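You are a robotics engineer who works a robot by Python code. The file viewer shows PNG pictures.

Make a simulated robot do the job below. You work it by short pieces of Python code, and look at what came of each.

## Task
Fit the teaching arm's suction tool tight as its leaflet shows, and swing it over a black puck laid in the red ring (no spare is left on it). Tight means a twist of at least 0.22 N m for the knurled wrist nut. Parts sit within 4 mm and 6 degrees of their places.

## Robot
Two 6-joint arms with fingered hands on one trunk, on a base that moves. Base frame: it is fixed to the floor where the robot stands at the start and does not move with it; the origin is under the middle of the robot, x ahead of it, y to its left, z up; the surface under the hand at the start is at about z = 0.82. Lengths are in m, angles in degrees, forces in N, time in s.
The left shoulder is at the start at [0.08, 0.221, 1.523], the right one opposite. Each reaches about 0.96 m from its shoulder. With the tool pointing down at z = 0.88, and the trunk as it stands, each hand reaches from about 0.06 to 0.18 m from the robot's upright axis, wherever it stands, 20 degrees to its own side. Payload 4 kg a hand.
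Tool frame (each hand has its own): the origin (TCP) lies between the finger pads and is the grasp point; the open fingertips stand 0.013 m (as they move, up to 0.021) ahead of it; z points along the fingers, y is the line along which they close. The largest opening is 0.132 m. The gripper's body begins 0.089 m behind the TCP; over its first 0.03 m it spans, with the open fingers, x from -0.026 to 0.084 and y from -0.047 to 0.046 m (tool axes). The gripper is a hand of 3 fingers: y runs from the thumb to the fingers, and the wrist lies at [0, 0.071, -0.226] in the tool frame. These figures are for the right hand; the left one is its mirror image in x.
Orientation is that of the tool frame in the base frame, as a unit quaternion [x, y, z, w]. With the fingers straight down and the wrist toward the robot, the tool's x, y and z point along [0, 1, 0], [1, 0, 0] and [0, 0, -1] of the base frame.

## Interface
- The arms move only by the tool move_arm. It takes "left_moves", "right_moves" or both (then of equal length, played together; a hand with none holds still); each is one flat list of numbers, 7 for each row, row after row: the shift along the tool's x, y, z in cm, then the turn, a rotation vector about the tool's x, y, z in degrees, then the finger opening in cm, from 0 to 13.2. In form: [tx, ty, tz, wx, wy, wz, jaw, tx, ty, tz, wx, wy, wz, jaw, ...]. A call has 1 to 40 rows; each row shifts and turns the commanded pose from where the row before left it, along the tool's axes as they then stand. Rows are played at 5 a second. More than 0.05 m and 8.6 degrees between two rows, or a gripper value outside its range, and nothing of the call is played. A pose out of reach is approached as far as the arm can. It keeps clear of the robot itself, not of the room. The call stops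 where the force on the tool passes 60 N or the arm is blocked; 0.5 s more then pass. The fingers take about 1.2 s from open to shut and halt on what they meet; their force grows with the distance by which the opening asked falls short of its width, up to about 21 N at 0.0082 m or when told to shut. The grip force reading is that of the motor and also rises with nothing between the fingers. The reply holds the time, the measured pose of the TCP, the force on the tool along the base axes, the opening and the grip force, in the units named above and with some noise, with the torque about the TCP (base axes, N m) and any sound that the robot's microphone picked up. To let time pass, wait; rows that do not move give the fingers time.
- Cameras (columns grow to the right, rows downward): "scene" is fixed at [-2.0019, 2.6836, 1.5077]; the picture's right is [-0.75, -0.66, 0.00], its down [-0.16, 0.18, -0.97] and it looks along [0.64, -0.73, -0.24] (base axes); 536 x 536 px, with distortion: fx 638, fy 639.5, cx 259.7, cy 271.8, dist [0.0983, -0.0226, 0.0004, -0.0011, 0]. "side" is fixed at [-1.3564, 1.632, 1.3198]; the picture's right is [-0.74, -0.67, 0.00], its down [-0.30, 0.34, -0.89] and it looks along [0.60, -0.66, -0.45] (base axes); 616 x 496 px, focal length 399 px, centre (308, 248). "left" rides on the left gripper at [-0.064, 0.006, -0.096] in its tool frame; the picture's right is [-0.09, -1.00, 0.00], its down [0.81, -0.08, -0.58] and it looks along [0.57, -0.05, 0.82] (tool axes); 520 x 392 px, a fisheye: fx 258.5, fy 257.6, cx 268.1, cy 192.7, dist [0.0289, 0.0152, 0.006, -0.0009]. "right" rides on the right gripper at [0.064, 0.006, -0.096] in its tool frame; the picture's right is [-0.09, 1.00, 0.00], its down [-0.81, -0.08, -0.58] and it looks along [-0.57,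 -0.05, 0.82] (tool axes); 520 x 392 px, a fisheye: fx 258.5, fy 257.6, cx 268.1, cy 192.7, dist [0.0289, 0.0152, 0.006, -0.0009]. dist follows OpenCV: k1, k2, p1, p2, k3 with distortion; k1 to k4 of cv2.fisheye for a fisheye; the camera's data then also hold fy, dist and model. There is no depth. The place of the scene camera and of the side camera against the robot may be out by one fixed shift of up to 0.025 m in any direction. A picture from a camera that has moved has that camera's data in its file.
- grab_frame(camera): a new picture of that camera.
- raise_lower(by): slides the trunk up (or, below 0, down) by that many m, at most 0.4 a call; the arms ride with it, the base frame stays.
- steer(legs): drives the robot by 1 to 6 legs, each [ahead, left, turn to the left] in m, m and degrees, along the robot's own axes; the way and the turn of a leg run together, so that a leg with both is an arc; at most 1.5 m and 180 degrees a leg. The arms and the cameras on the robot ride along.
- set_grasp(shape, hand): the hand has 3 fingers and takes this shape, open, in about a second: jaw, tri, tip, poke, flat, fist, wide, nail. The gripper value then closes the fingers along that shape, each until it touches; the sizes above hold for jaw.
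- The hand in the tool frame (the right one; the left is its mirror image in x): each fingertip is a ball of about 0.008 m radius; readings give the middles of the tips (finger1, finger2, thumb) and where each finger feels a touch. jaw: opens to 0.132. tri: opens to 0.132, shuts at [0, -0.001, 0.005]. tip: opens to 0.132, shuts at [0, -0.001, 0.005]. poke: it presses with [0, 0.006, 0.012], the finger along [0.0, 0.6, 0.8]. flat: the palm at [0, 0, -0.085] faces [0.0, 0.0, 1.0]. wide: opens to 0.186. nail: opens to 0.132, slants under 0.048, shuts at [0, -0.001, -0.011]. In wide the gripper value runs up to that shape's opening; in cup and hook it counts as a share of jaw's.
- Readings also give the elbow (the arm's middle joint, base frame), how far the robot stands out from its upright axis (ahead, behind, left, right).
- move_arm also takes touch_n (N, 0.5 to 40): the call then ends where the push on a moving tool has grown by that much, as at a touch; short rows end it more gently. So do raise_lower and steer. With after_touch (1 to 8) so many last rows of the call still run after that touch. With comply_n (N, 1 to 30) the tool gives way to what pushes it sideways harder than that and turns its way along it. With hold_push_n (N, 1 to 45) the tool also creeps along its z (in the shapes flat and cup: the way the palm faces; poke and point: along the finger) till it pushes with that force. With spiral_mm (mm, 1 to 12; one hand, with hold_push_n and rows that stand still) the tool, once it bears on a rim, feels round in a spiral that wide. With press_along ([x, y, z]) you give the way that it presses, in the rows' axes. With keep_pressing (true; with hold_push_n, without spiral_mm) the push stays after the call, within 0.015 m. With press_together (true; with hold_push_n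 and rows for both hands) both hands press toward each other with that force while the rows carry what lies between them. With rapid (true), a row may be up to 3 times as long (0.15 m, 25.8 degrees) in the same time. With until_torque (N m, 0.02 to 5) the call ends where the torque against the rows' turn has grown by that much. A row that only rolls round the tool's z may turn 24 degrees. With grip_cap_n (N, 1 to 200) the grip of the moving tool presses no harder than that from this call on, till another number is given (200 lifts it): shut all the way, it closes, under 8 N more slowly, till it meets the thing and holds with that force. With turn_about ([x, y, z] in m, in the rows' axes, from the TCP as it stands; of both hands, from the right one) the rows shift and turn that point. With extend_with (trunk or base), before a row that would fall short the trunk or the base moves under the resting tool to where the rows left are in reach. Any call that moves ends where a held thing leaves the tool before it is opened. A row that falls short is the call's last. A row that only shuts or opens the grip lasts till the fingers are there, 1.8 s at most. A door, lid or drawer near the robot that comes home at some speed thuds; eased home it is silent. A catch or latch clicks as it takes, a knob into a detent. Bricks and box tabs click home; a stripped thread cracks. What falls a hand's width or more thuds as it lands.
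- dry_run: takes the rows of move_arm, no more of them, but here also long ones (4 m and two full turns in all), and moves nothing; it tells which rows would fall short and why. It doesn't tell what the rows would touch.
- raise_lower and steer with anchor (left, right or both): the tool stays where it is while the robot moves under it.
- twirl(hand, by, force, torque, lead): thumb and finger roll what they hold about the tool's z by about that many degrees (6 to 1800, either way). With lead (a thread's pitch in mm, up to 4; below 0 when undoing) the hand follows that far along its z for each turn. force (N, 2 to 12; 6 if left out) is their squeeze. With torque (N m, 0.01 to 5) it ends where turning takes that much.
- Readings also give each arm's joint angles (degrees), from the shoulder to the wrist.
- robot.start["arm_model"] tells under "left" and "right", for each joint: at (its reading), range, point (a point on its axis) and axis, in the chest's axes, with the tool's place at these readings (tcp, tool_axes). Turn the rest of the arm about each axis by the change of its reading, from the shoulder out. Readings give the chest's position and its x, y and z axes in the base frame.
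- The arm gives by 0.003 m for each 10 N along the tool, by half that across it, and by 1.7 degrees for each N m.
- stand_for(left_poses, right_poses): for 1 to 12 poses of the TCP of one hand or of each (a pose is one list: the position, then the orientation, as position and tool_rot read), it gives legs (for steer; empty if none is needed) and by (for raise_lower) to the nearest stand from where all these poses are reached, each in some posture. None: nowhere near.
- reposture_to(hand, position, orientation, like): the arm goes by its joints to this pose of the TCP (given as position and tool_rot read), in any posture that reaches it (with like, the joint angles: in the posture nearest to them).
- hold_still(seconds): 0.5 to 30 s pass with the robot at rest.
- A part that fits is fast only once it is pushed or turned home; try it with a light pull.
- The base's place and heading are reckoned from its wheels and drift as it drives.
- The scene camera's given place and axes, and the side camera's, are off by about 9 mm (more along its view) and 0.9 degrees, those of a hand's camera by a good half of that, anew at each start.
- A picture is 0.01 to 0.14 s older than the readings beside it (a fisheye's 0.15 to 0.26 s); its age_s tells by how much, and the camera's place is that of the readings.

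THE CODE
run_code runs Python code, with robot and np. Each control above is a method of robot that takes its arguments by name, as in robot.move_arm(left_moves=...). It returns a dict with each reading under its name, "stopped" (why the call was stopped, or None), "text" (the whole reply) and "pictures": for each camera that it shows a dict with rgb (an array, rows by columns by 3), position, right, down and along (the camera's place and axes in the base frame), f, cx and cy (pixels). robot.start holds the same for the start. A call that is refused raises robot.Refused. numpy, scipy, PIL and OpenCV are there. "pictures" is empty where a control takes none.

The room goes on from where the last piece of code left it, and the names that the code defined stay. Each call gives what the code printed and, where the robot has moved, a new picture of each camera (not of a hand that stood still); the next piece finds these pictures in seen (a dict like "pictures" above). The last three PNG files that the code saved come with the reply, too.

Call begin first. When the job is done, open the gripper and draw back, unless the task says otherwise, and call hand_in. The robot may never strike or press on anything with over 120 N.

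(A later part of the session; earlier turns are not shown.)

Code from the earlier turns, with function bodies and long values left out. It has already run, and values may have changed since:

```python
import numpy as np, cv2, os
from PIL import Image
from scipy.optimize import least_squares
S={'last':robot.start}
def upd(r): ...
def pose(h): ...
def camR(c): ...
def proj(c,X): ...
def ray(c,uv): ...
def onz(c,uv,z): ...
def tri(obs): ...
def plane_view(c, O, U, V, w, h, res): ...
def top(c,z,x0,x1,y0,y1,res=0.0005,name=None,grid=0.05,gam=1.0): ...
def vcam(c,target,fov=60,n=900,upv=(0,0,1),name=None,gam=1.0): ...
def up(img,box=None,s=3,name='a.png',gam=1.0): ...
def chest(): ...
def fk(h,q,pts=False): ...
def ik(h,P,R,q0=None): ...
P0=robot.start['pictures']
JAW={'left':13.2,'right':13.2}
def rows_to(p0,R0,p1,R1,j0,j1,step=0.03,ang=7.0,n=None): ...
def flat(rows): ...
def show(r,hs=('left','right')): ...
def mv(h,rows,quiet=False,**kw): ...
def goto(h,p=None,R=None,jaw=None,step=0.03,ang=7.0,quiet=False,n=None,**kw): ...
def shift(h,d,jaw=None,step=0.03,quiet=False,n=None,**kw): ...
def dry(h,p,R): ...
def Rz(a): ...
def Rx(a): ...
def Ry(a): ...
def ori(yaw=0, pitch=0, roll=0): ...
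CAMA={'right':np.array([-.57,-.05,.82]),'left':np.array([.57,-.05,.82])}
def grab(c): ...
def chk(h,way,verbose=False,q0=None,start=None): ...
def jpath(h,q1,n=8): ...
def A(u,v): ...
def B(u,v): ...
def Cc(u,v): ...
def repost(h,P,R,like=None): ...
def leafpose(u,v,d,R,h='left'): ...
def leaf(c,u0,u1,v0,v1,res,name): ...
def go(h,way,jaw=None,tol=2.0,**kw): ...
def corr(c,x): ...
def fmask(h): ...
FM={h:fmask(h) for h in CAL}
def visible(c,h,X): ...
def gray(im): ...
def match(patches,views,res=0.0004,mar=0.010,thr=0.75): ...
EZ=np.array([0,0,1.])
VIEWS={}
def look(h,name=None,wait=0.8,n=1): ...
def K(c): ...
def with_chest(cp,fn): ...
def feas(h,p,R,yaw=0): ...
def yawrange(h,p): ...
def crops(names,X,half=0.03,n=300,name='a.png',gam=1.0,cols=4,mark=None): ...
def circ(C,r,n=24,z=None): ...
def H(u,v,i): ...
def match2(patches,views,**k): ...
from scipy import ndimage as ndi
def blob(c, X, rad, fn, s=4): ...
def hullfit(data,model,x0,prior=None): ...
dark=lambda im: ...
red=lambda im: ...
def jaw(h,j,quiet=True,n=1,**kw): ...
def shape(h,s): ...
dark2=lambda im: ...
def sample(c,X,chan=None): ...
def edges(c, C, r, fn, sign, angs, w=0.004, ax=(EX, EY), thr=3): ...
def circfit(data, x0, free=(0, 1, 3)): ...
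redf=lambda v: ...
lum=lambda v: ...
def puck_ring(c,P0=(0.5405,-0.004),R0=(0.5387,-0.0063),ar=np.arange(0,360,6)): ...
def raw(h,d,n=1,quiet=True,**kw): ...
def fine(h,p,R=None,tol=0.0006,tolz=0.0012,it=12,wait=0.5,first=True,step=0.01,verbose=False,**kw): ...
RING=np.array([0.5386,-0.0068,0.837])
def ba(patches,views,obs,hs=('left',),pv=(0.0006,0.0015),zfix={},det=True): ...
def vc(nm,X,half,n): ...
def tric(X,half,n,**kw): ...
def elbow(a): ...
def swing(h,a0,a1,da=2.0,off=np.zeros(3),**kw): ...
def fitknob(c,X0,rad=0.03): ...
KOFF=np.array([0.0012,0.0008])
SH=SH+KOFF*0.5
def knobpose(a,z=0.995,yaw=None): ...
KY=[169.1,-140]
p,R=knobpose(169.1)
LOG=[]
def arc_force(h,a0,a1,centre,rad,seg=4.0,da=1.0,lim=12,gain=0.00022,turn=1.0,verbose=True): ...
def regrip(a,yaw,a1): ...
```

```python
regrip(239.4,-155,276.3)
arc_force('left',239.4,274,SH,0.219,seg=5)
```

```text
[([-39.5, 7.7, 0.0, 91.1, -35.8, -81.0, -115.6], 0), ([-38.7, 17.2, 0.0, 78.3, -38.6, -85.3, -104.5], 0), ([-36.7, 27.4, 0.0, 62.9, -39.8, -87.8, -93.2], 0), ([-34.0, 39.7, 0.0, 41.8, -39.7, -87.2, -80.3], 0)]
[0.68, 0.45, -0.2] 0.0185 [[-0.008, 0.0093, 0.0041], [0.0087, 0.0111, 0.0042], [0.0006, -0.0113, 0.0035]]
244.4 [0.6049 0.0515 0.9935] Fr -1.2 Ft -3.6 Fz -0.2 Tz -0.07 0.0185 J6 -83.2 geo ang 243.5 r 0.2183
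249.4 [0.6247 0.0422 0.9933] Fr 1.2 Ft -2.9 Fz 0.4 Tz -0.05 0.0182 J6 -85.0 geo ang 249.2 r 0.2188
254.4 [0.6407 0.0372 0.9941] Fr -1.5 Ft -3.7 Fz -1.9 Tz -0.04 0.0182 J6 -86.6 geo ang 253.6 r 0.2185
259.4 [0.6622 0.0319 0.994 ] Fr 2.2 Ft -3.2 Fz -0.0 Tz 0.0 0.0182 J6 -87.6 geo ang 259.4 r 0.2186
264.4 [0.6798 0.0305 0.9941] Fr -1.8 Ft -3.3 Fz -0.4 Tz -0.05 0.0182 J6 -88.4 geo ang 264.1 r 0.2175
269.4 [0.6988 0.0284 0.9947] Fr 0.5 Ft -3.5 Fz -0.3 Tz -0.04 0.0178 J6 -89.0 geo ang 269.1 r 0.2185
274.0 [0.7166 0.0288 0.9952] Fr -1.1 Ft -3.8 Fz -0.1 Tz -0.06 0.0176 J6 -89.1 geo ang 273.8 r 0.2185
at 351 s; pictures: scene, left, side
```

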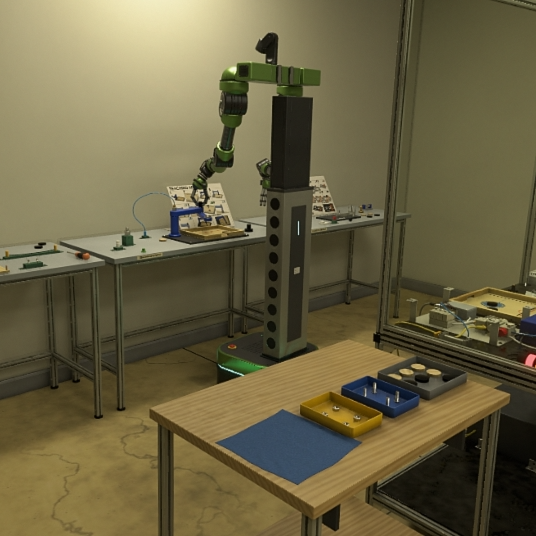

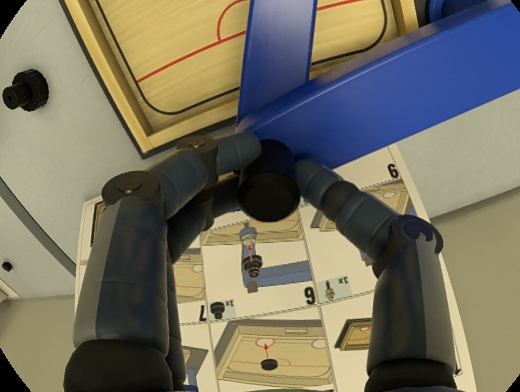

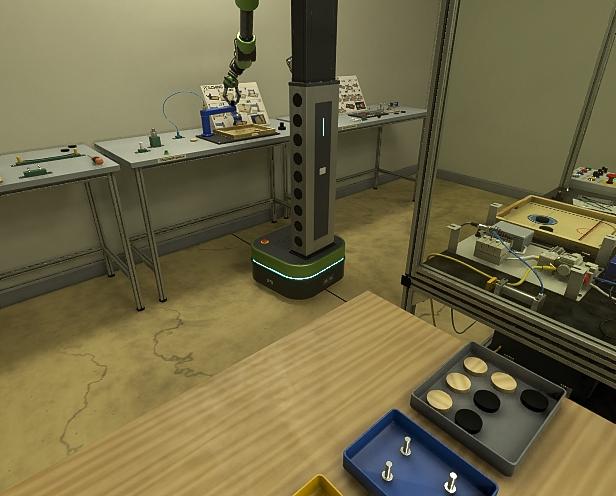

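```python
SH=np.array([0.7026,0.2483])
arc_force('left',273.7,276.1,SH,0.22,seg=5,da=0.6)
jaw('left',5.5)
shift('left',[0,0,0.05],step=0.015,quiet=True)
ws=[([0.62,0.08,1.06],ori(-135,0)),([0.56,0.10,1.03],ori(-140,0))]
print(chk('left',ws))
go('left',ws[0],jaw=13.2,quiet=True); look('left','w1',n=2)
go('left',ws[1],quiet=True); look('left','w2',n=2)
Image.fromarray(np.hstack([up(VIEWS[n],None,1.5,None) for n in('w1','w2')])).save('a.png')
```

```text
276.1 [0.726  0.0296 0.9946] Fr -1.3 Ft -3.9 Fz 0.4 Tz -0.09 0.0176 J6 -88.6 geo ang 276.1 r 0.2199
[([-35.9, 13.5, 0.0, 94.4, -39.7, -98.0, -108.5], 0), ([-38.5, 2.8, 0.0, 102.9, -39.1, -94.8, -108.9], 0)]
at 360 s; pictures: scene, left, side, a.png
```

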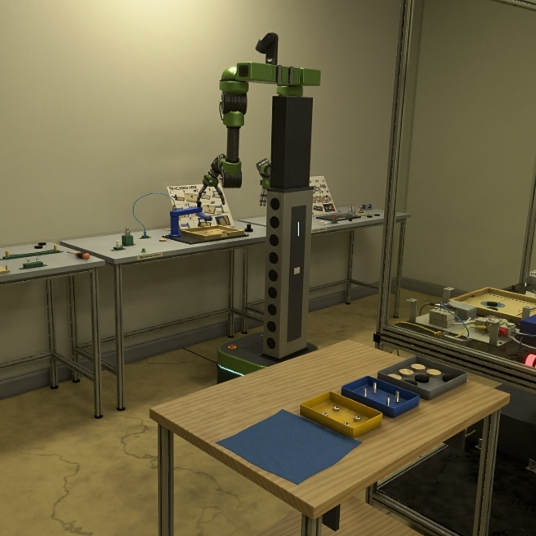

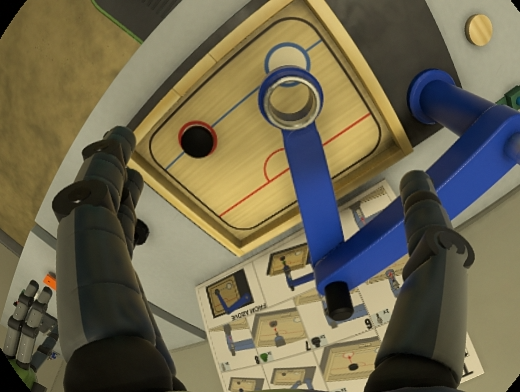

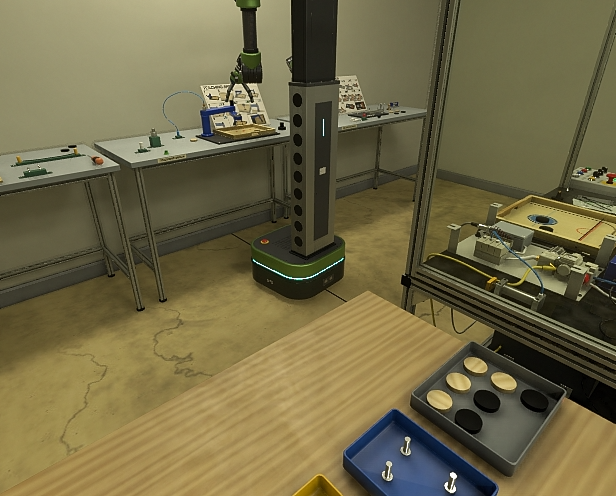

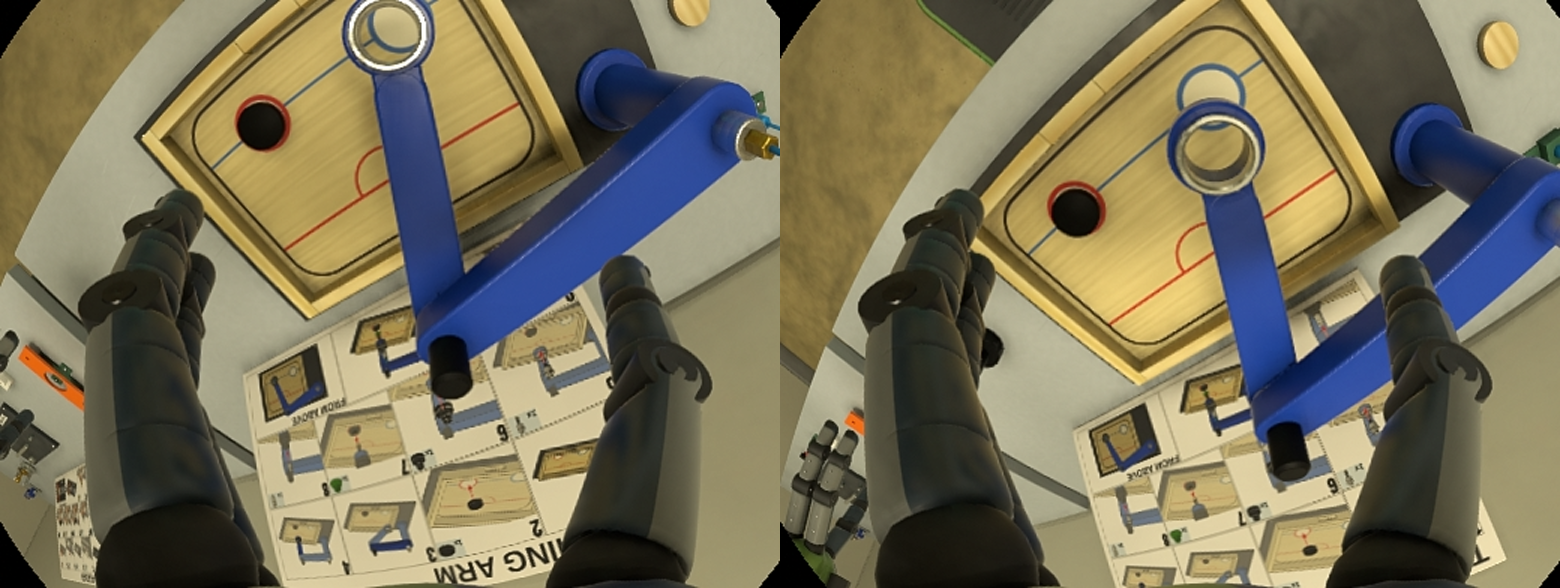

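```python
X,e=tri([(K('w1'),(389/1.5,31/1.5)),(K('w2'),((1219-780)/1.5,153/1.5))]); print(X,e)
notblue=lambda v:v[:,0]-v[:,2]
def socket(names,X,angs=np.arange(0,360,8),z=0.949,show_=True,free=(0,1,3)):
    x=np.r_[X[:2],z,0.02]
    for it in range(2):
        data=[(K(n),edges(K(n),x[:3],x[3],notblue,-1,angs,w=0.003,thr=10)) for n in names]
        x,e,k=circfit(data,x,free)
    print(x,e,k)
    if show_: crops(names,x[:3],0.035,500,'a.png',mark=[circ(x[:3],x[3]),circ(x[:3],0.016)])
    return x
X=onz(K('w1'),(389/1.5,31/1.5),0.949); print(X)
x=socket(['w1'],X,show_=False); x=socket(['w1','w2'],X,free=(0,1,2,3))
```

```text
[0.5603 0.1191 0.9511] [0.1, 0.1]
[0.5601 0.1189 0.949 ]
[0.5599 0.1184 0.949  0.0207] 0.18 38
[0.5607 0.1179 0.951  0.0198] 0.27 85
at 360 s; pictures: a.png
```

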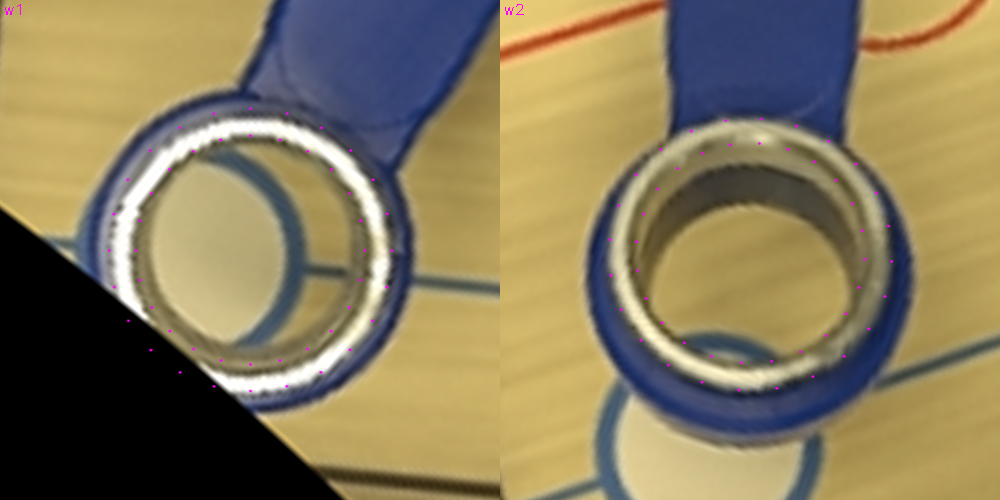

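```python
EL=np.array([0.7262,0.0292]); W0=np.array([0.5603,0.1183]); l2=np.linalg.norm(W0-EL); b0=np.degrees(np.arctan2(*(W0-EL)[::-1])); b1=np.degrees(np.arctan2(*(RING[:2]-EL)[::-1]))%360
print(l2,b0,b1,np.linalg.norm(RING[:2]-EL))
def wpose(b,yaw0,z=0.935):
    R=ori(yaw0+b-b0,0); return np.r_[EL+l2*np.array([np.cos(np.radians(b)),np.sin(np.radians(b))]),z]-R@[0,0.0012,0],R
for y0 in(-145,-138,-130):
    print(y0,chk('left',[wpose(b0,y0,1.0)]+[wpose(b,y0) for b in(b0,170,b1)]))
```

```text
0.1883125593262435 151.7610652927749 190.86286975612722 0.19102293056070518
-145 [([-35.9, -0.0, 0.0, 101.1, -37.3, -86.6, -111.9], 0), ([-35.9, 0.1, 0.0, 90.2, -38.2, -78.0, -105.2], 0), ([-44.2, 6.9, 0.0, 82.2, -39.6, -94.0, -83.8], 0), ([-48.9, 19.4, 0.0, 65.1, -34.0, -106.0, -60.4], 0)]
-138 [([-36.3, 1.2, 0.0, 99.7, -38.9, -90.9, -106.1], 0), ([-36.3, 1.3, 0.0, 88.7, -39.3, -82.5, -99.3], 0), ([-44.0, 8.2, 0.0, 80.5, -38.9, -98.0, -78.3], 0), ([-48.4, 20.7, 0.0, 63.2, -31.6, -108.9, -54.4], 0)]
-130 [([-36.4, 2.7, 0.0, 98.1, -40.0, -95.9, -99.8], 0), ([-36.5, 2.8, 0.0, 87.0, -39.8, -87.6, -92.8], 0), ([-43.6, 9.7, 0.0, 78.6, -37.6, -102.4, -72.0], 0), ([-47.6, 22.1, 0.0, 61.1, -28.3, -111.9, -47.4], 0)]
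at 360 s; pictures: none, as the robot has not moved
```

```python
p,R=wpose(b0,-132,0.985); go('left',(p,R),jaw=7.5,quiet=True)
p,R=wpose(b0,-132,0.934); r=goto('left',p,R,step=0.008,touch_n=4)
fine('left',p,R,first=False,tol=0.001,tolz=0.0015)
c=K(look('left','w3',n=2)); up(c,(120,60,420,290),3.5,'a.png',gam=0.7)
```

```text
t=363.3 stopped=None
 left p=[0.5599, 0.1188, 0.935] q=[0.934, -0.358, 0.001, 0.0] F=[0.1, -0.2, -1.3] T=[0.01, -0.02, -0.02] open=0.0755 grip=0.2 J=[-37.1, 1.7, 0.0, 88.5, -39.9, -86.8, -93.9]
 extra: {"left joints allow a turn about the tool's z of": [70.0, -50.0]}
at 367 s; pictures: scene, left, side, a.png
```

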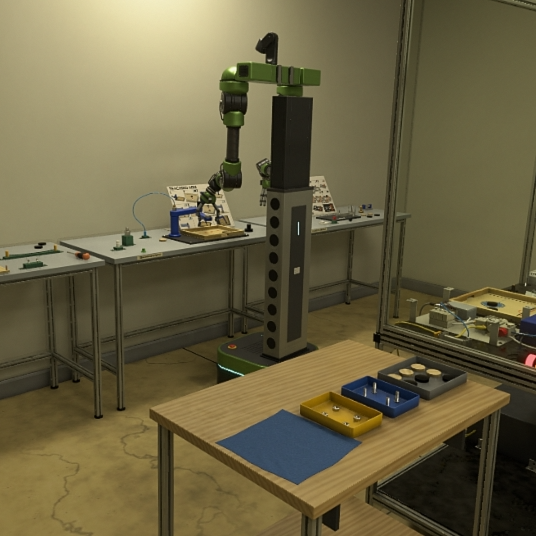

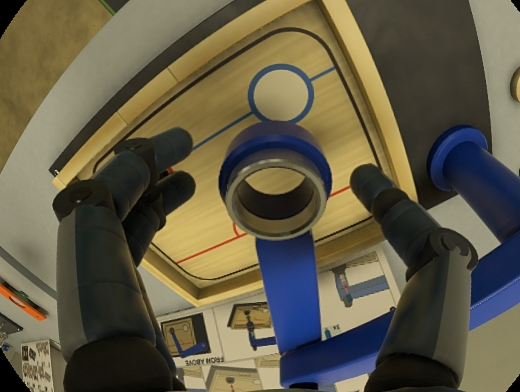

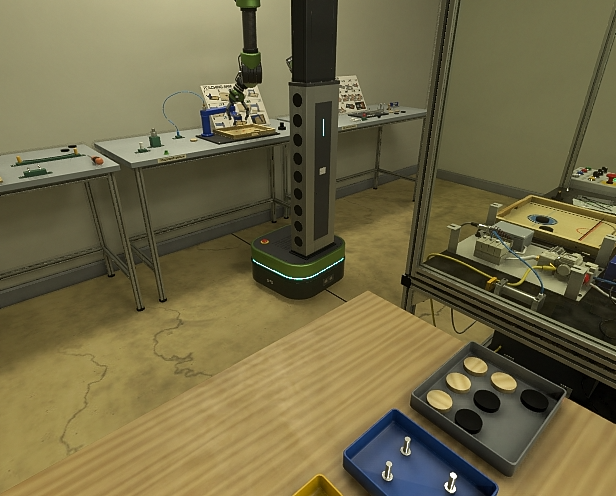

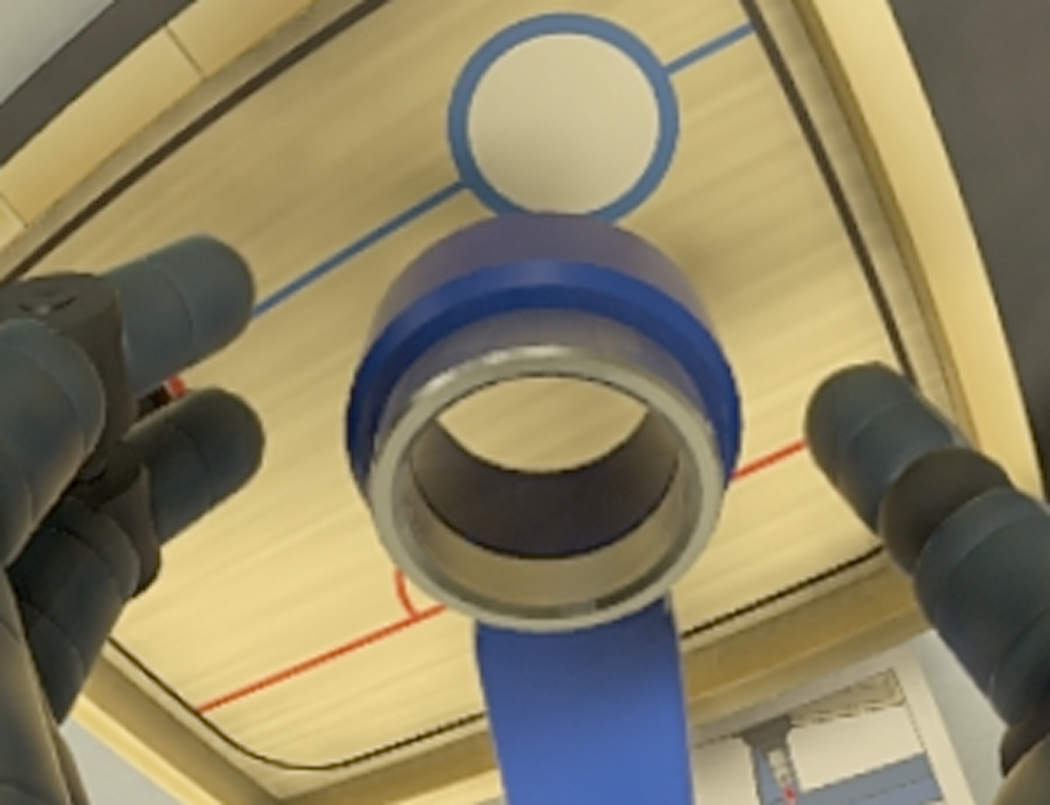

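```python
def Z(u,v,x0=120,y0=60,s=3.5): return (x0+(u+.5)/s-.5,y0+(v+.5)/s-.5)
c=K('w3')
outer=np.array([Z(*q) for q in[(368,490),(395,410),(450,365),(545,346),(640,370),(700,420),(728,495),(705,565),(640,615),(548,631),(450,610),(390,560)]])
for z in(0.948,0.950,0.952): print(circfit([(c,outer)],[*W0,z,0.02]))
x=circfit([(c,outer)],[*W0,0.950,0.02])[0]
for nm,q,r in[('inner steel/blue',[(415,470),(470,535),(545,557),(620,537),(675,470)],0.016),('bore bottom',[(442,412),(490,458),(545,472),(600,458),(648,412)],0.016),('blue top outer',[(347,440),(380,345),(460,278),(545,260),(640,282),(715,350),(741,430)],0.0235),('blue bottom outer',[(400,290),(470,230),(550,212),(630,232),(700,295)],0.0235)]:
    print(nm,circfit([(c,np.array([Z(*t) for t in q]))],[x[0],x[1],0.93,r],(2,3)))
r=jaw('left',0,quiet=False,grip_cap_n=200); print(r['left_fingertips'])
c=K(look('left','w4',n=2))
```

```text
(array([0.5643, 0.1165, 0.948 , 0.0213]), 0.37, 12)
(array([0.563 , 0.1173, 0.95  , 0.0208]), 0.36, 12)
(array([0.5617, 0.1182, 0.952 , 0.0203]), 0.35, 12)
inner steel/blue (array([0.563 , 0.1173, 0.9397, 0.0166]), 0.07, 5)
bore bottom (array([0.563 , 0.1173, 0.9216, 0.0154]), 0.2, 5)
blue top outer (array([0.563 , 0.1173, 0.9375, 0.025 ]), 0.24, 7)
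blue bottom outer (array([0.563 , 0.1173, 0.921 , 0.0251]), 0.19, 5)
t=368.7 stopped=None
 left p=[0.5599, 0.1193, 0.9328] q=[0.934, -0.358, 0.001, 0.0] F=[1.5, 1.5, 0.5] T=[-0.05, 0.09, -0.01] open=0.0387 grip=15.9 J=[-36.9, 1.8, 0.0, 88.2, -39.9, -86.4, -93.9]
 extra: {'left_mean force': [0.28, 0.17, 0.2], 'left_touch': [[-0.0091, 0.0237, 0.0054], [0.0093, 0.0221, 0.0055], [0.0002, -0.0222, 0.0038]], 'right_mean force': [0.02, -0.04, -0.06], "left joints allow a turn about the tool's z of": [70.0, -50.0]}
[[-0.0121, 0.0276, 0.005], [0.012, 0.0266, 0.0046], [-0.0003, -0.0284, 0.0043]]
at 370 s; pictures: scene, left, side
```

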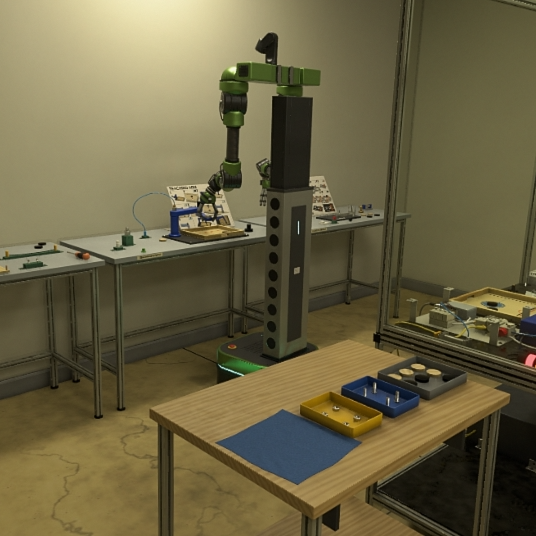

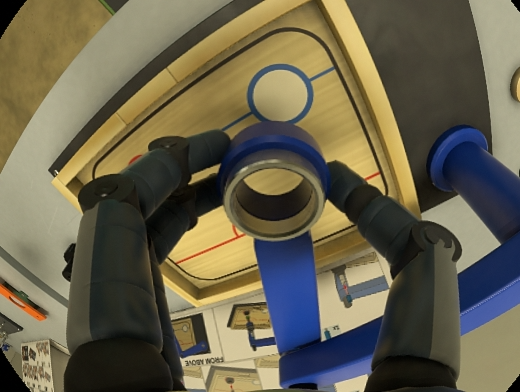

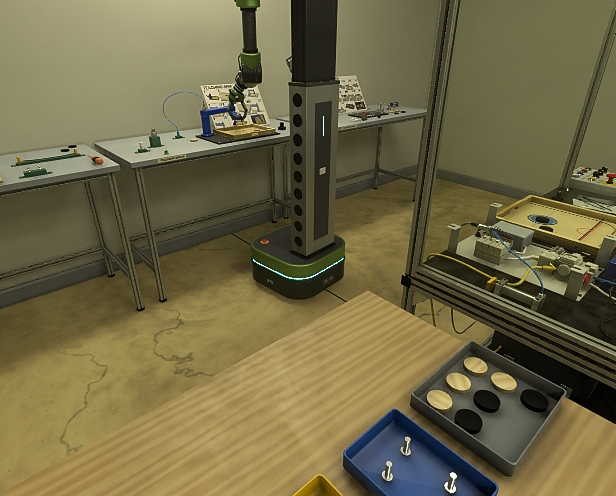

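```python
arc_force('left',b0,b1,EL,0.1895,seg=5)
c=K(look('left','w5',n=2)); up(c,(120,30,420,290),3.5,'a.png',gam=0.7)
```

```text
156.8 [0.5516 0.104  0.9342] Fr -0.1 Ft -3.3 Fz 1.4 Tz 0.03 0.0391 J6 -90.8 geo ang 156.8 r 0.1900
161.8 [0.5476 0.0863 0.9334] Fr -1.9 Ft -3.5 Fz 0.6 Tz -0.03 0.0391 J6 -95.2 geo ang 162.3 r 0.1875
166.8 [0.5426 0.0714 0.9326] Fr -0.5 Ft -3.1 Fz -0.6 Tz -0.01 0.0387 J6 -99.3 geo ang 167.0 r 0.1884
171.8 [0.5391 0.0559 0.9333] Fr 0.7 Ft -3.0 Fz 2.1 Tz -0.06 0.0387 J6 -102.6 geo ang 171.9 r 0.1890
176.8 [0.5373 0.0393 0.9331] Fr -1.9 Ft -3.0 Fz -0.2 Tz -0.05 0.0387 J6 -105.9 geo ang 176.9 r 0.1892
181.8 [0.5374 0.0236 0.9327] Fr -1.1 Ft -2.8 Fz -0.2 Tz -0.11 0.0387 J6 -108.5 geo ang 181.7 r 0.1889
186.8 [0.5397 0.0052 0.9328] Fr -2.1 Ft -2.6 Fz 0.1 Tz -0.01 0.0387 J6 -110.5 geo ang 187.3 r 0.1881
190.9 [ 0.5418 -0.0071  0.9336] Fr -3.0 Ft -2.8 Fz -0.4 Tz -0.04 0.0391 J6 -111.6 geo ang 191.1 r 0.1880
at 387 s; pictures: scene, left, side, a.png
```

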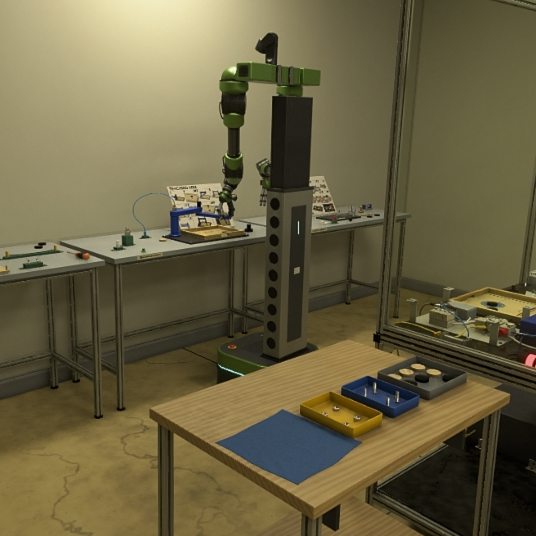

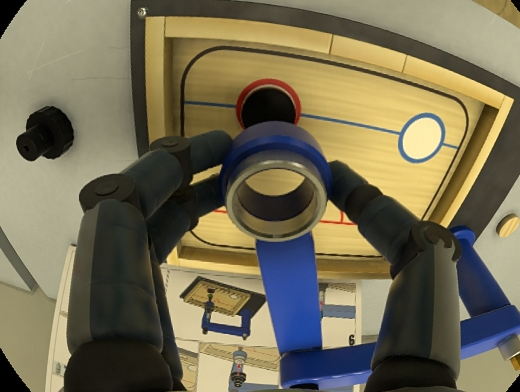

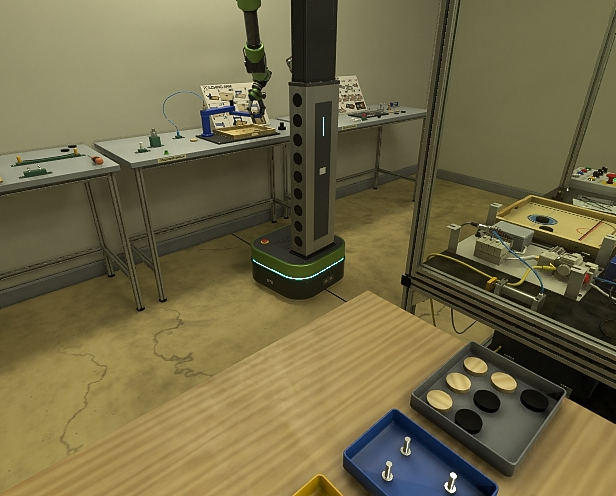

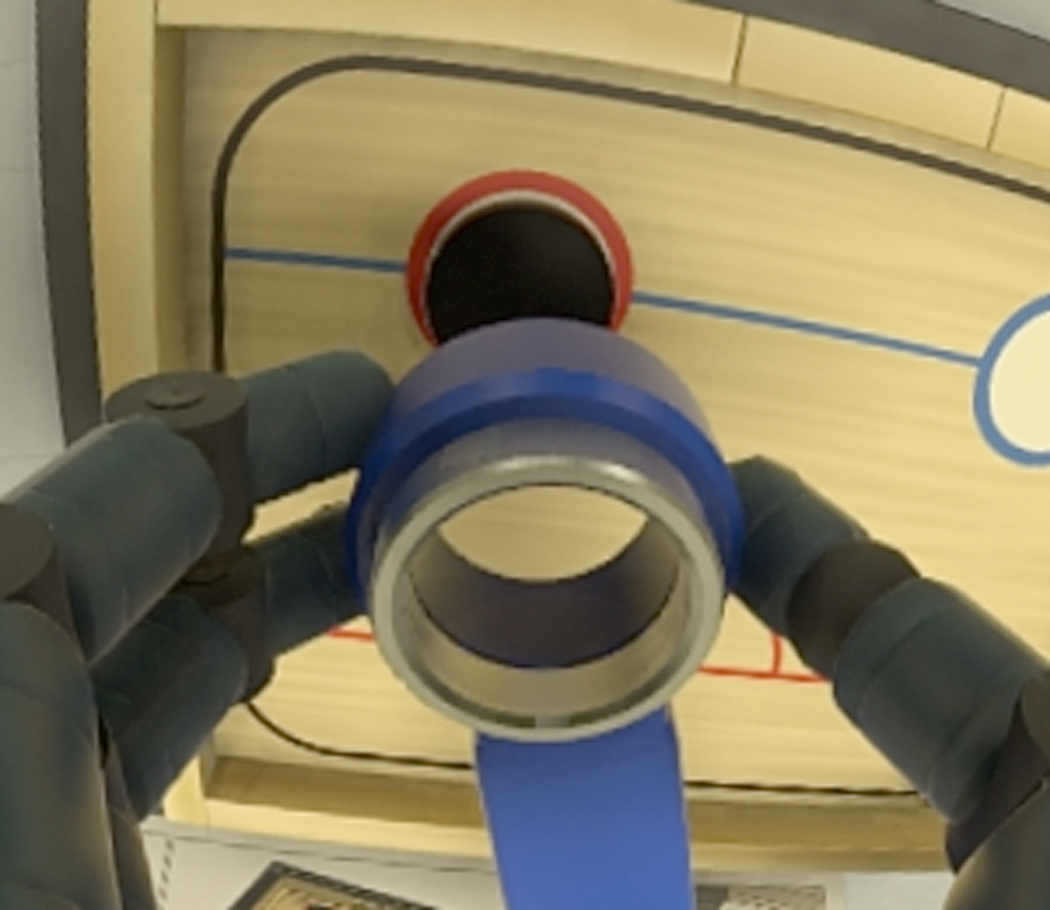

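```python
for i in range(3):
    r=raw('left',[-0.0012,0.0001,0],1); r=upd(robot.hold_still(seconds=0.5)); p,R=pose('left'); k=p+R@[0,0.0012,0]; print(k,r['left_mean force'])
    if k[0]<0.5385: break
jaw('left',7.0); shift('left',[0,0,0.05],step=0.012,quiet=True)
def camabove(h,xy,zc,R):
    c=K(VIEWS['w5' if h=='left' else 'p13']); p0,R0=c['tcp']; off=R0.T@(c['position']-p0)
    return np.r_[xy,zc]-R@off
Rv=ori(-125,0)@Ry(-12); print(Rv@CAMA['left'])
pv=camabove('left',RING[:2],1.14,Rv); print(pv,chk('left',[(pv,Rv)]))
```

```text
[ 0.5413 -0.0064  0.9339] [2.62, 2.84, 0.12]
[ 0.5411 -0.0064  0.934 ] [4.41, 2.81, 0.55]
[ 0.5412 -0.0056  0.9331] [6.07, 3.19, -0.68]
[ 0.3457 -0.181  -0.9206]
[ 0.5763 -0.0218  1.0336] [([-47.2, 28.4, 0.0, 66.9, -39.5, -111.0, -91.8], 0)]
at 393 s; pictures: scene, left, side
```

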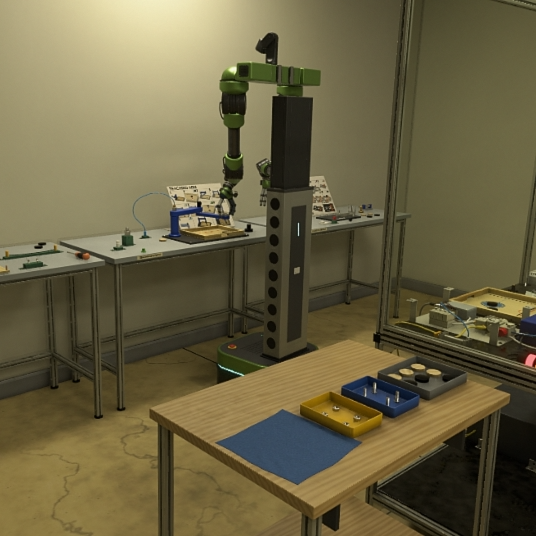

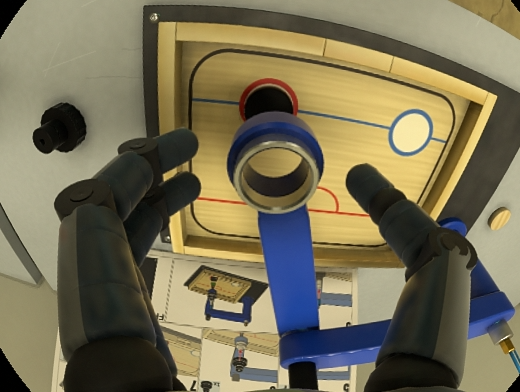

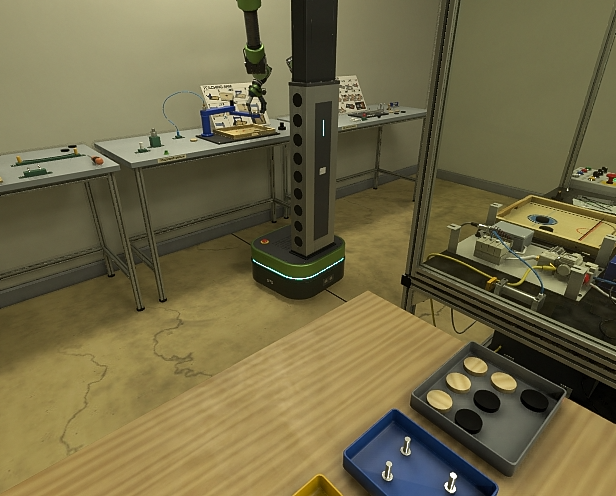

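```python
go('left',(pv,Rv),jaw=13.2,quiet=True); c=K(look('left','w6',n=3)); print(c['position'])
x=socket(['w6'],np.array([0.541,-0.007]),z=0.952)
top(c,0.837,0.44,0.64,-0.107,0.093,0.00025,'b.png',grid=0.02)
```

```text
[ 0.5379 -0.009   1.1411]
[ 0.539  -0.0052  0.952   0.02  ] 0.1 45
at 395 s; pictures: scene, left, side, a.png, b.png
```

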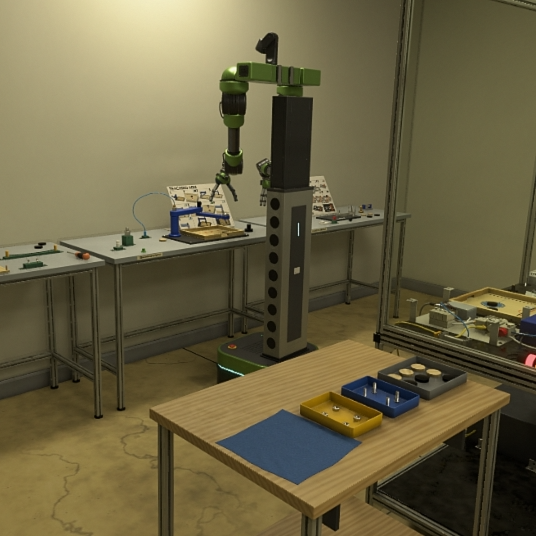

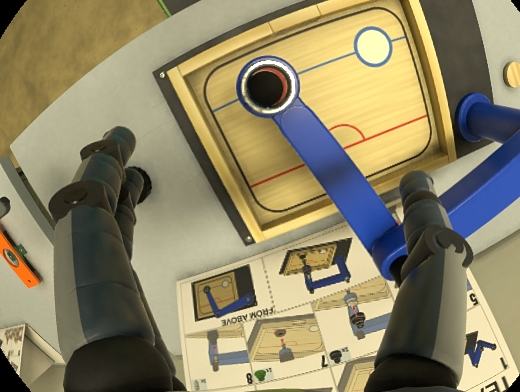

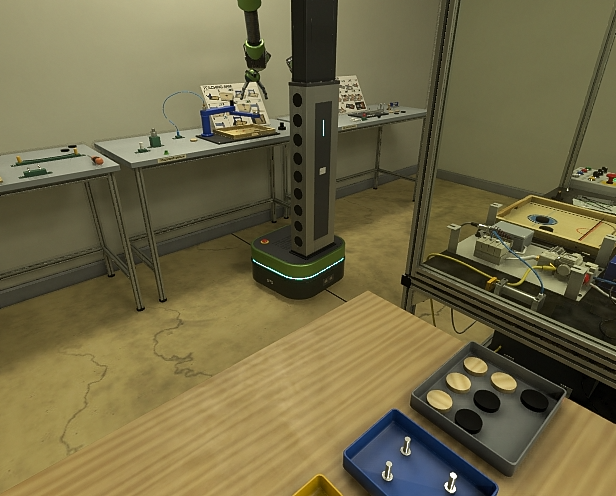

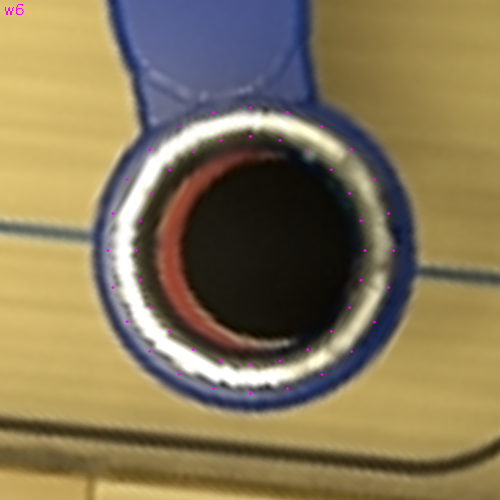

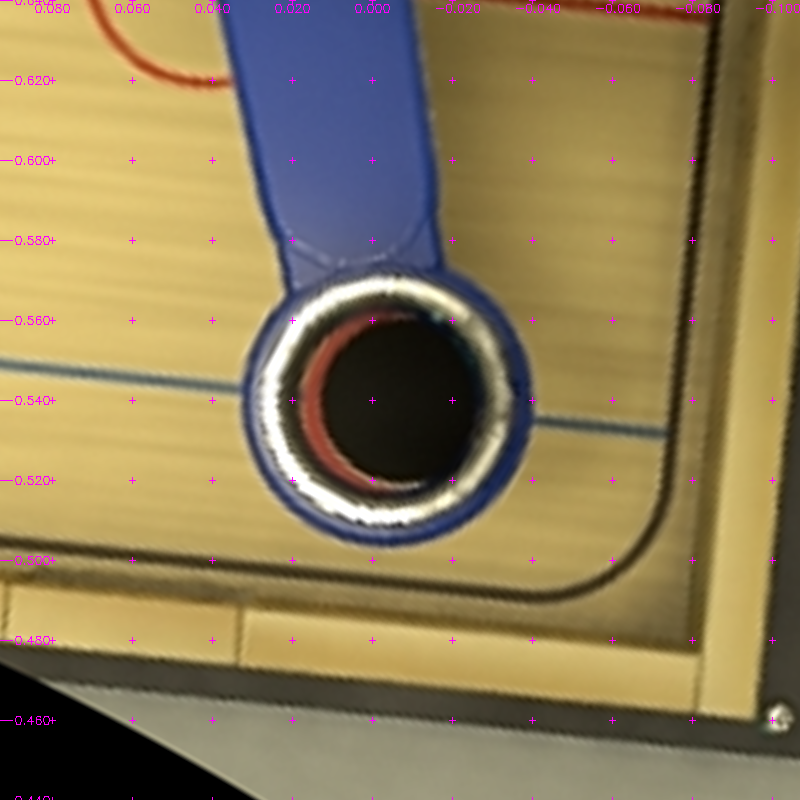

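```python
SOCK=np.array([0.539,-0.0052,0.952])
a=crops(['t1','t4','t5','u1'],np.array([0.709,0.576,0.89]),0.04,380,None,gam=0.9)
b=crops(['t1','t2','t4','t5'],np.array([0.6486,0.6854,0.855]),0.025,380,None,gam=0.9)
c_=crops(['t1','t2','t3','u1'],np.array([0.5155,0.6232,0.83]),0.02,380,None,gam=0.7)
Image.fromarray(np.vstack([a,b,c_])).save('a.png')
a=crops(['s2'],np.array([0.707,0.578,0.89]),0.04,500,None,gam=0.9)
b=crops(['s2'],np.array([0.647,0.687,0.855]),0.025,500,None,gam=0.9)
c_=crops(['s2'],np.array([0.515,0.625,0.83]),0.02,500,None,gam=0.7)
Image.fromarray(np.hstack([a,b,c_])).save('b.png')
```

```text
at 395 s; pictures: a.png, b.png
```

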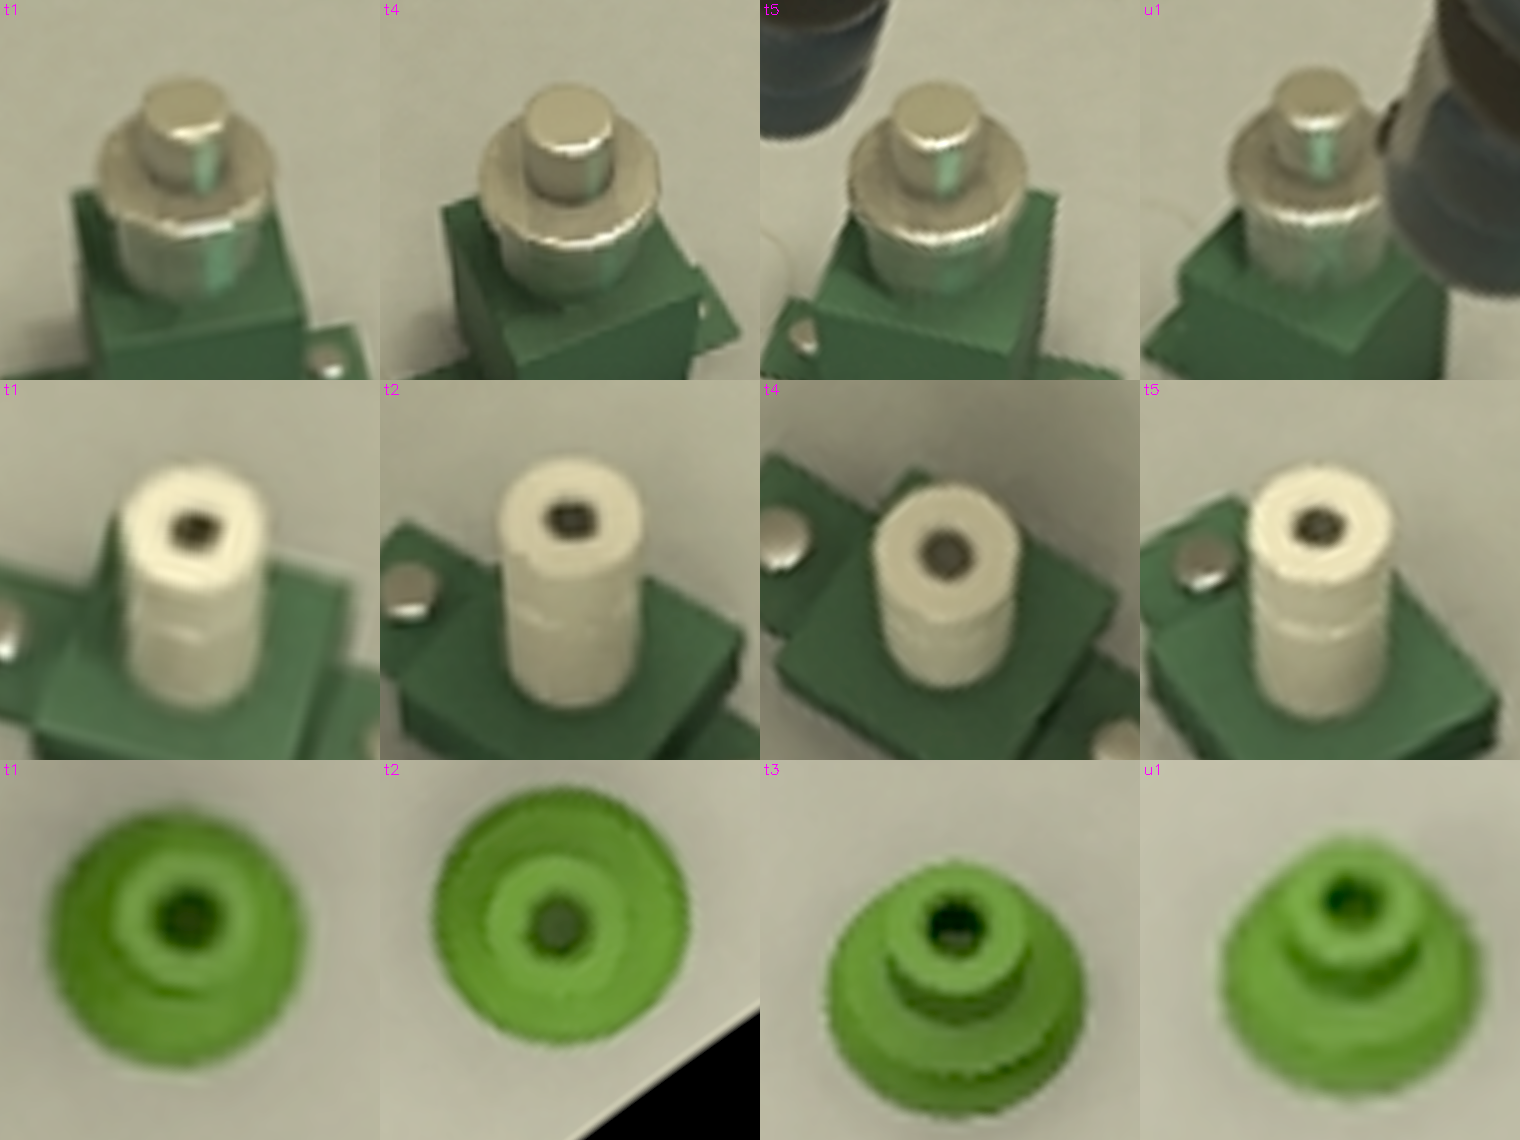

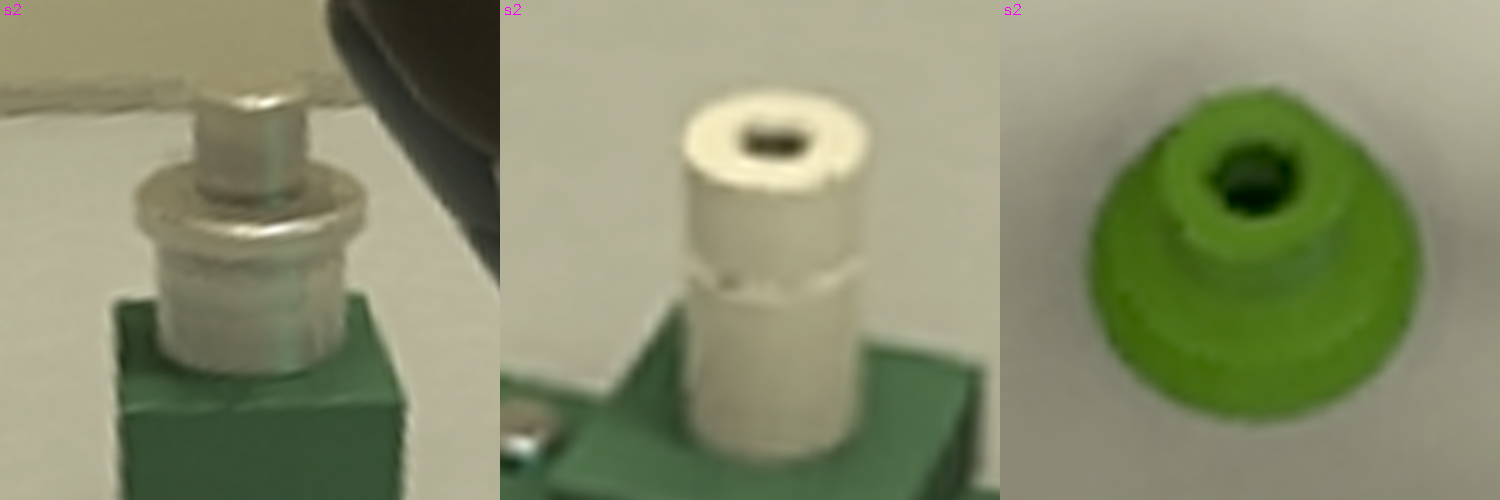

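```python
def hosemask(c):
    im=c['rgb'].astype(np.float32); R_,G,B_=im[...,0],im[...,1],im[...,2]
    return ((B_-R_>12)&(G-R_>8)&(G>0.68*B_)&(G>60))
def hose3d(cs,box=((0.5,0.98),(-0.1,0.62),(0.84,1.25)),res=0.004,need=None):
    g=np.stack(np.meshgrid(*[np.arange(a,b,res) for a,b in box],indexing='ij'),-1).reshape(-1,3); sc=np.zeros(len(g)); nv=np.zeros(len(g)); bad=np.zeros(len(g))
    for c in cs:
        d=ndi.distance_transform_edt(~hosemask(c)); uv=proj(c,g); Hh,Ww=d.shape
        ok=(uv[:,0]>2)&(uv[:,0]<Ww-3)&(uv[:,1]>2)&(uv[:,1]<Hh-3)&((g-c['position'])@c['along']>0)
        u=np.clip(uv[:,0],0,Ww-1).round().astype(int); v=np.clip(uv[:,1],0,Hh-1).round().astype(int)
        if 'h' in c: ok&=FM[c['h']][v,u]>0
        hit=d[v,u]<(2.2 if 'h' in c else 5); sc+=ok&hit; bad+=ok&~hit
    return g[(sc>=(need or 3))&(bad==0)]
cs=[K(n) for n in('u1','t5','t4','t1','u2','u6','t2')]+[seen['scene'],seen['side']]
Hs=hose3d(cs,need=4); print(len(Hs))
for z in np.arange(0.86,1.13,0.02):
    q=Hs[np.abs(Hs[:,2]-z)<0.005]
    for part in(q[q[:,1]<0.33],q[q[:,1]>=0.33]):
        if len(part): print(round(z,2),part.mean(0),part.min(0)[:2],part.max(0)[:2])
for y in(-75,-90,-105,-120): print(y,ik('left',np.array([0.709,0.576,0.915]),ori(y,0),[30,30,0,50,-30,-60,-110]))
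```

```text
25
0.94 [ 0.8573 -0.0253  0.9427] [ 0.852 -0.032] [ 0.864 -0.02 ]
0.96 [0.824  0.0088 0.9624] [0.82  0.004] [0.828 0.012]
0.98 [0.694 0.247 0.983] [0.692 0.244] [0.696 0.252]
1.0 [0.65  0.232 0.996] [0.648 0.232] [0.652 0.232]
1.02 [0.5933 0.2853 1.024 ] [0.584 0.284] [0.6   0.288]
-75 (array([ 21.2,  40.8,   0. ,  25.4, -43.5, -68.1, -78.7]), 0.0)
-90 (array([ 21.6,  33.6,   0. ,  38.5, -42.2, -62.6, -94.9]), 0.0)
-105 (array([  22.6,   29.1,    0. ,   46.2,  -38.3,  -55. , -110.9]), 0.0)
-120 (array([  24. ,   26. ,    0. ,   51.3,  -30.6,  -47.5, -129.3]), 0.0)
at 395 s; pictures: none, as the robot has not moved
```

```python
def bez(Pc,t):
    from scipy.special import comb
    n=len(Pc)-1; return sum(comb(n,i)*(t**i*(1-t)**(n-i))[:,None]*np.array(Pc[i]) for i in range(n+1))
print('plug top',tri([(K('t4'),H(253,1001,2)),(K('t5'),H(1175,989,3)),(K('u1'),(331,243))]))
tt=np.linspace(0,1,200)
hobs=[(K('u1'),[(236,330),(255,349),(280,358),(310,360),(345,352),(372,333),(381,310),(375,288),(352,267),(336,252)]),
(K('t5'),[H(*q,3) for q in[(1180,1010),(1205,1038),(1232,1068),(1244,1105),(1235,1140),(1210,1167)]]),
(K('t4'),[H(*q,2) for q in[(252,1020),(272,1052),(292,1090),(293,1125),(275,1165),(33,1110),(35,1150)]]),
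(P0['side'],[(110+u/5,50+v/5) for u,v in[(465,250),(430,220),(370,208),(305,225),(268,275),(280,335),(320,380)]]),
(P0['scene'],[(100+u/5,140+v/5) for u,v in[(360,300),(320,270),(270,264),(200,285),(166,345),(185,400),(215,440)]])]
PA=np.array([0.7022,0.2473,1.01]); PB=np.array([0.814,0.372,0.872])
def f(x):
    C=bez([PA,PA+[0,0,x[0]],x[2:5],x[5:8],PB+[0,0,x[1]],PB],tt); o=[]
    for c,uv in hobs:
        q=proj(c,C); off=np.zeros(2)
        if 'h' not in c: off=(np.array([110+470/5,50+272/5]) if c['f']<500 else np.array([100+372/5,140+325/5]))-q[0]
        for u in uv: o.append(np.linalg.norm(q+off-np.array(u),axis=1).min())
    return np.array(o)
s=least_squares(f,[0.05,0.05,0.75,0.35,1.12,0.82,0.5,1.05],x_scale=0.01); print(s.fun.round(1))
HOSE=bez([PA,PA+[0,0,s.x[0]],s.x[2:5],s.x[5:8],PB+[0,0,s.x[1]],PB],tt); print(HOSE[::15],np.linalg.norm(np.diff(HOSE,axis=0),axis=1).sum())
```

```text
plug top (array([0.8069, 0.3764, 0.8566]), [0.6, 1.1, 0.5])
[0.7 0.4 0.4 0.9 0.4 0.6 0.3 1.5 0.1 3.3 0.3 2.5 0.8 0.1 0.3 0.5 0.8 0.8 1.  0.3 0.8 1.6 1.2 0.3 0.4 0.4 0.9 0.1 0.5 0.3 1.5 0.3 0.6 1.5 0.2 0.5 0.6]
[[0.7022 0.2473 1.01  ]
 [0.7012 0.246  1.0169]
 [0.7032 0.2486 1.0356]
 [0.7127 0.2611 1.0564]
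 [0.7305 0.2844 1.0722]
 [0.755  0.3163 1.0789]
 [0.7828 0.352  1.0742]
 [0.8096 0.3856 1.058 ]
 [0.8311 0.4115 1.0317]
 [0.8438 0.4249 0.9981]
 [0.846  0.4239 0.961 ]
 [0.8383 0.4097 0.9248]
 [0.825  0.3887 0.8945]
 [0.8147 0.373  0.8748]] 0.44770652435720587
at 395 s; pictures: none, as the robot has not moved
```

```python
SP=np.array([0.7088,0.576,0.917])
R=ori(-105,0)
way=[([0.55,0.05,1.06],ori(-140,0)),([0.50,0.30,1.07],ori(-130,0)),([0.58,0.54,1.03],ori(-110,0)),([0.66,0.585,0.975],R)]
go('left',way,quiet=True); look('left','sp1',n=2)
go('left',(np.r_[SP[:2],0.95]-R@[0,0.0025,0],R),jaw=4.5,quiet=True); look('left','sp2',n=2)
crops(['sp1','sp2'],np.array([0.709,0.576,0.90]),0.035,600,'a.png',mark=[circ(SP,0.009),circ(SP,0.0185,z=0.900),circ(SP,0.015,z=0.876)])
```

```text
at 406 s; pictures: scene, left, side, a.png
```

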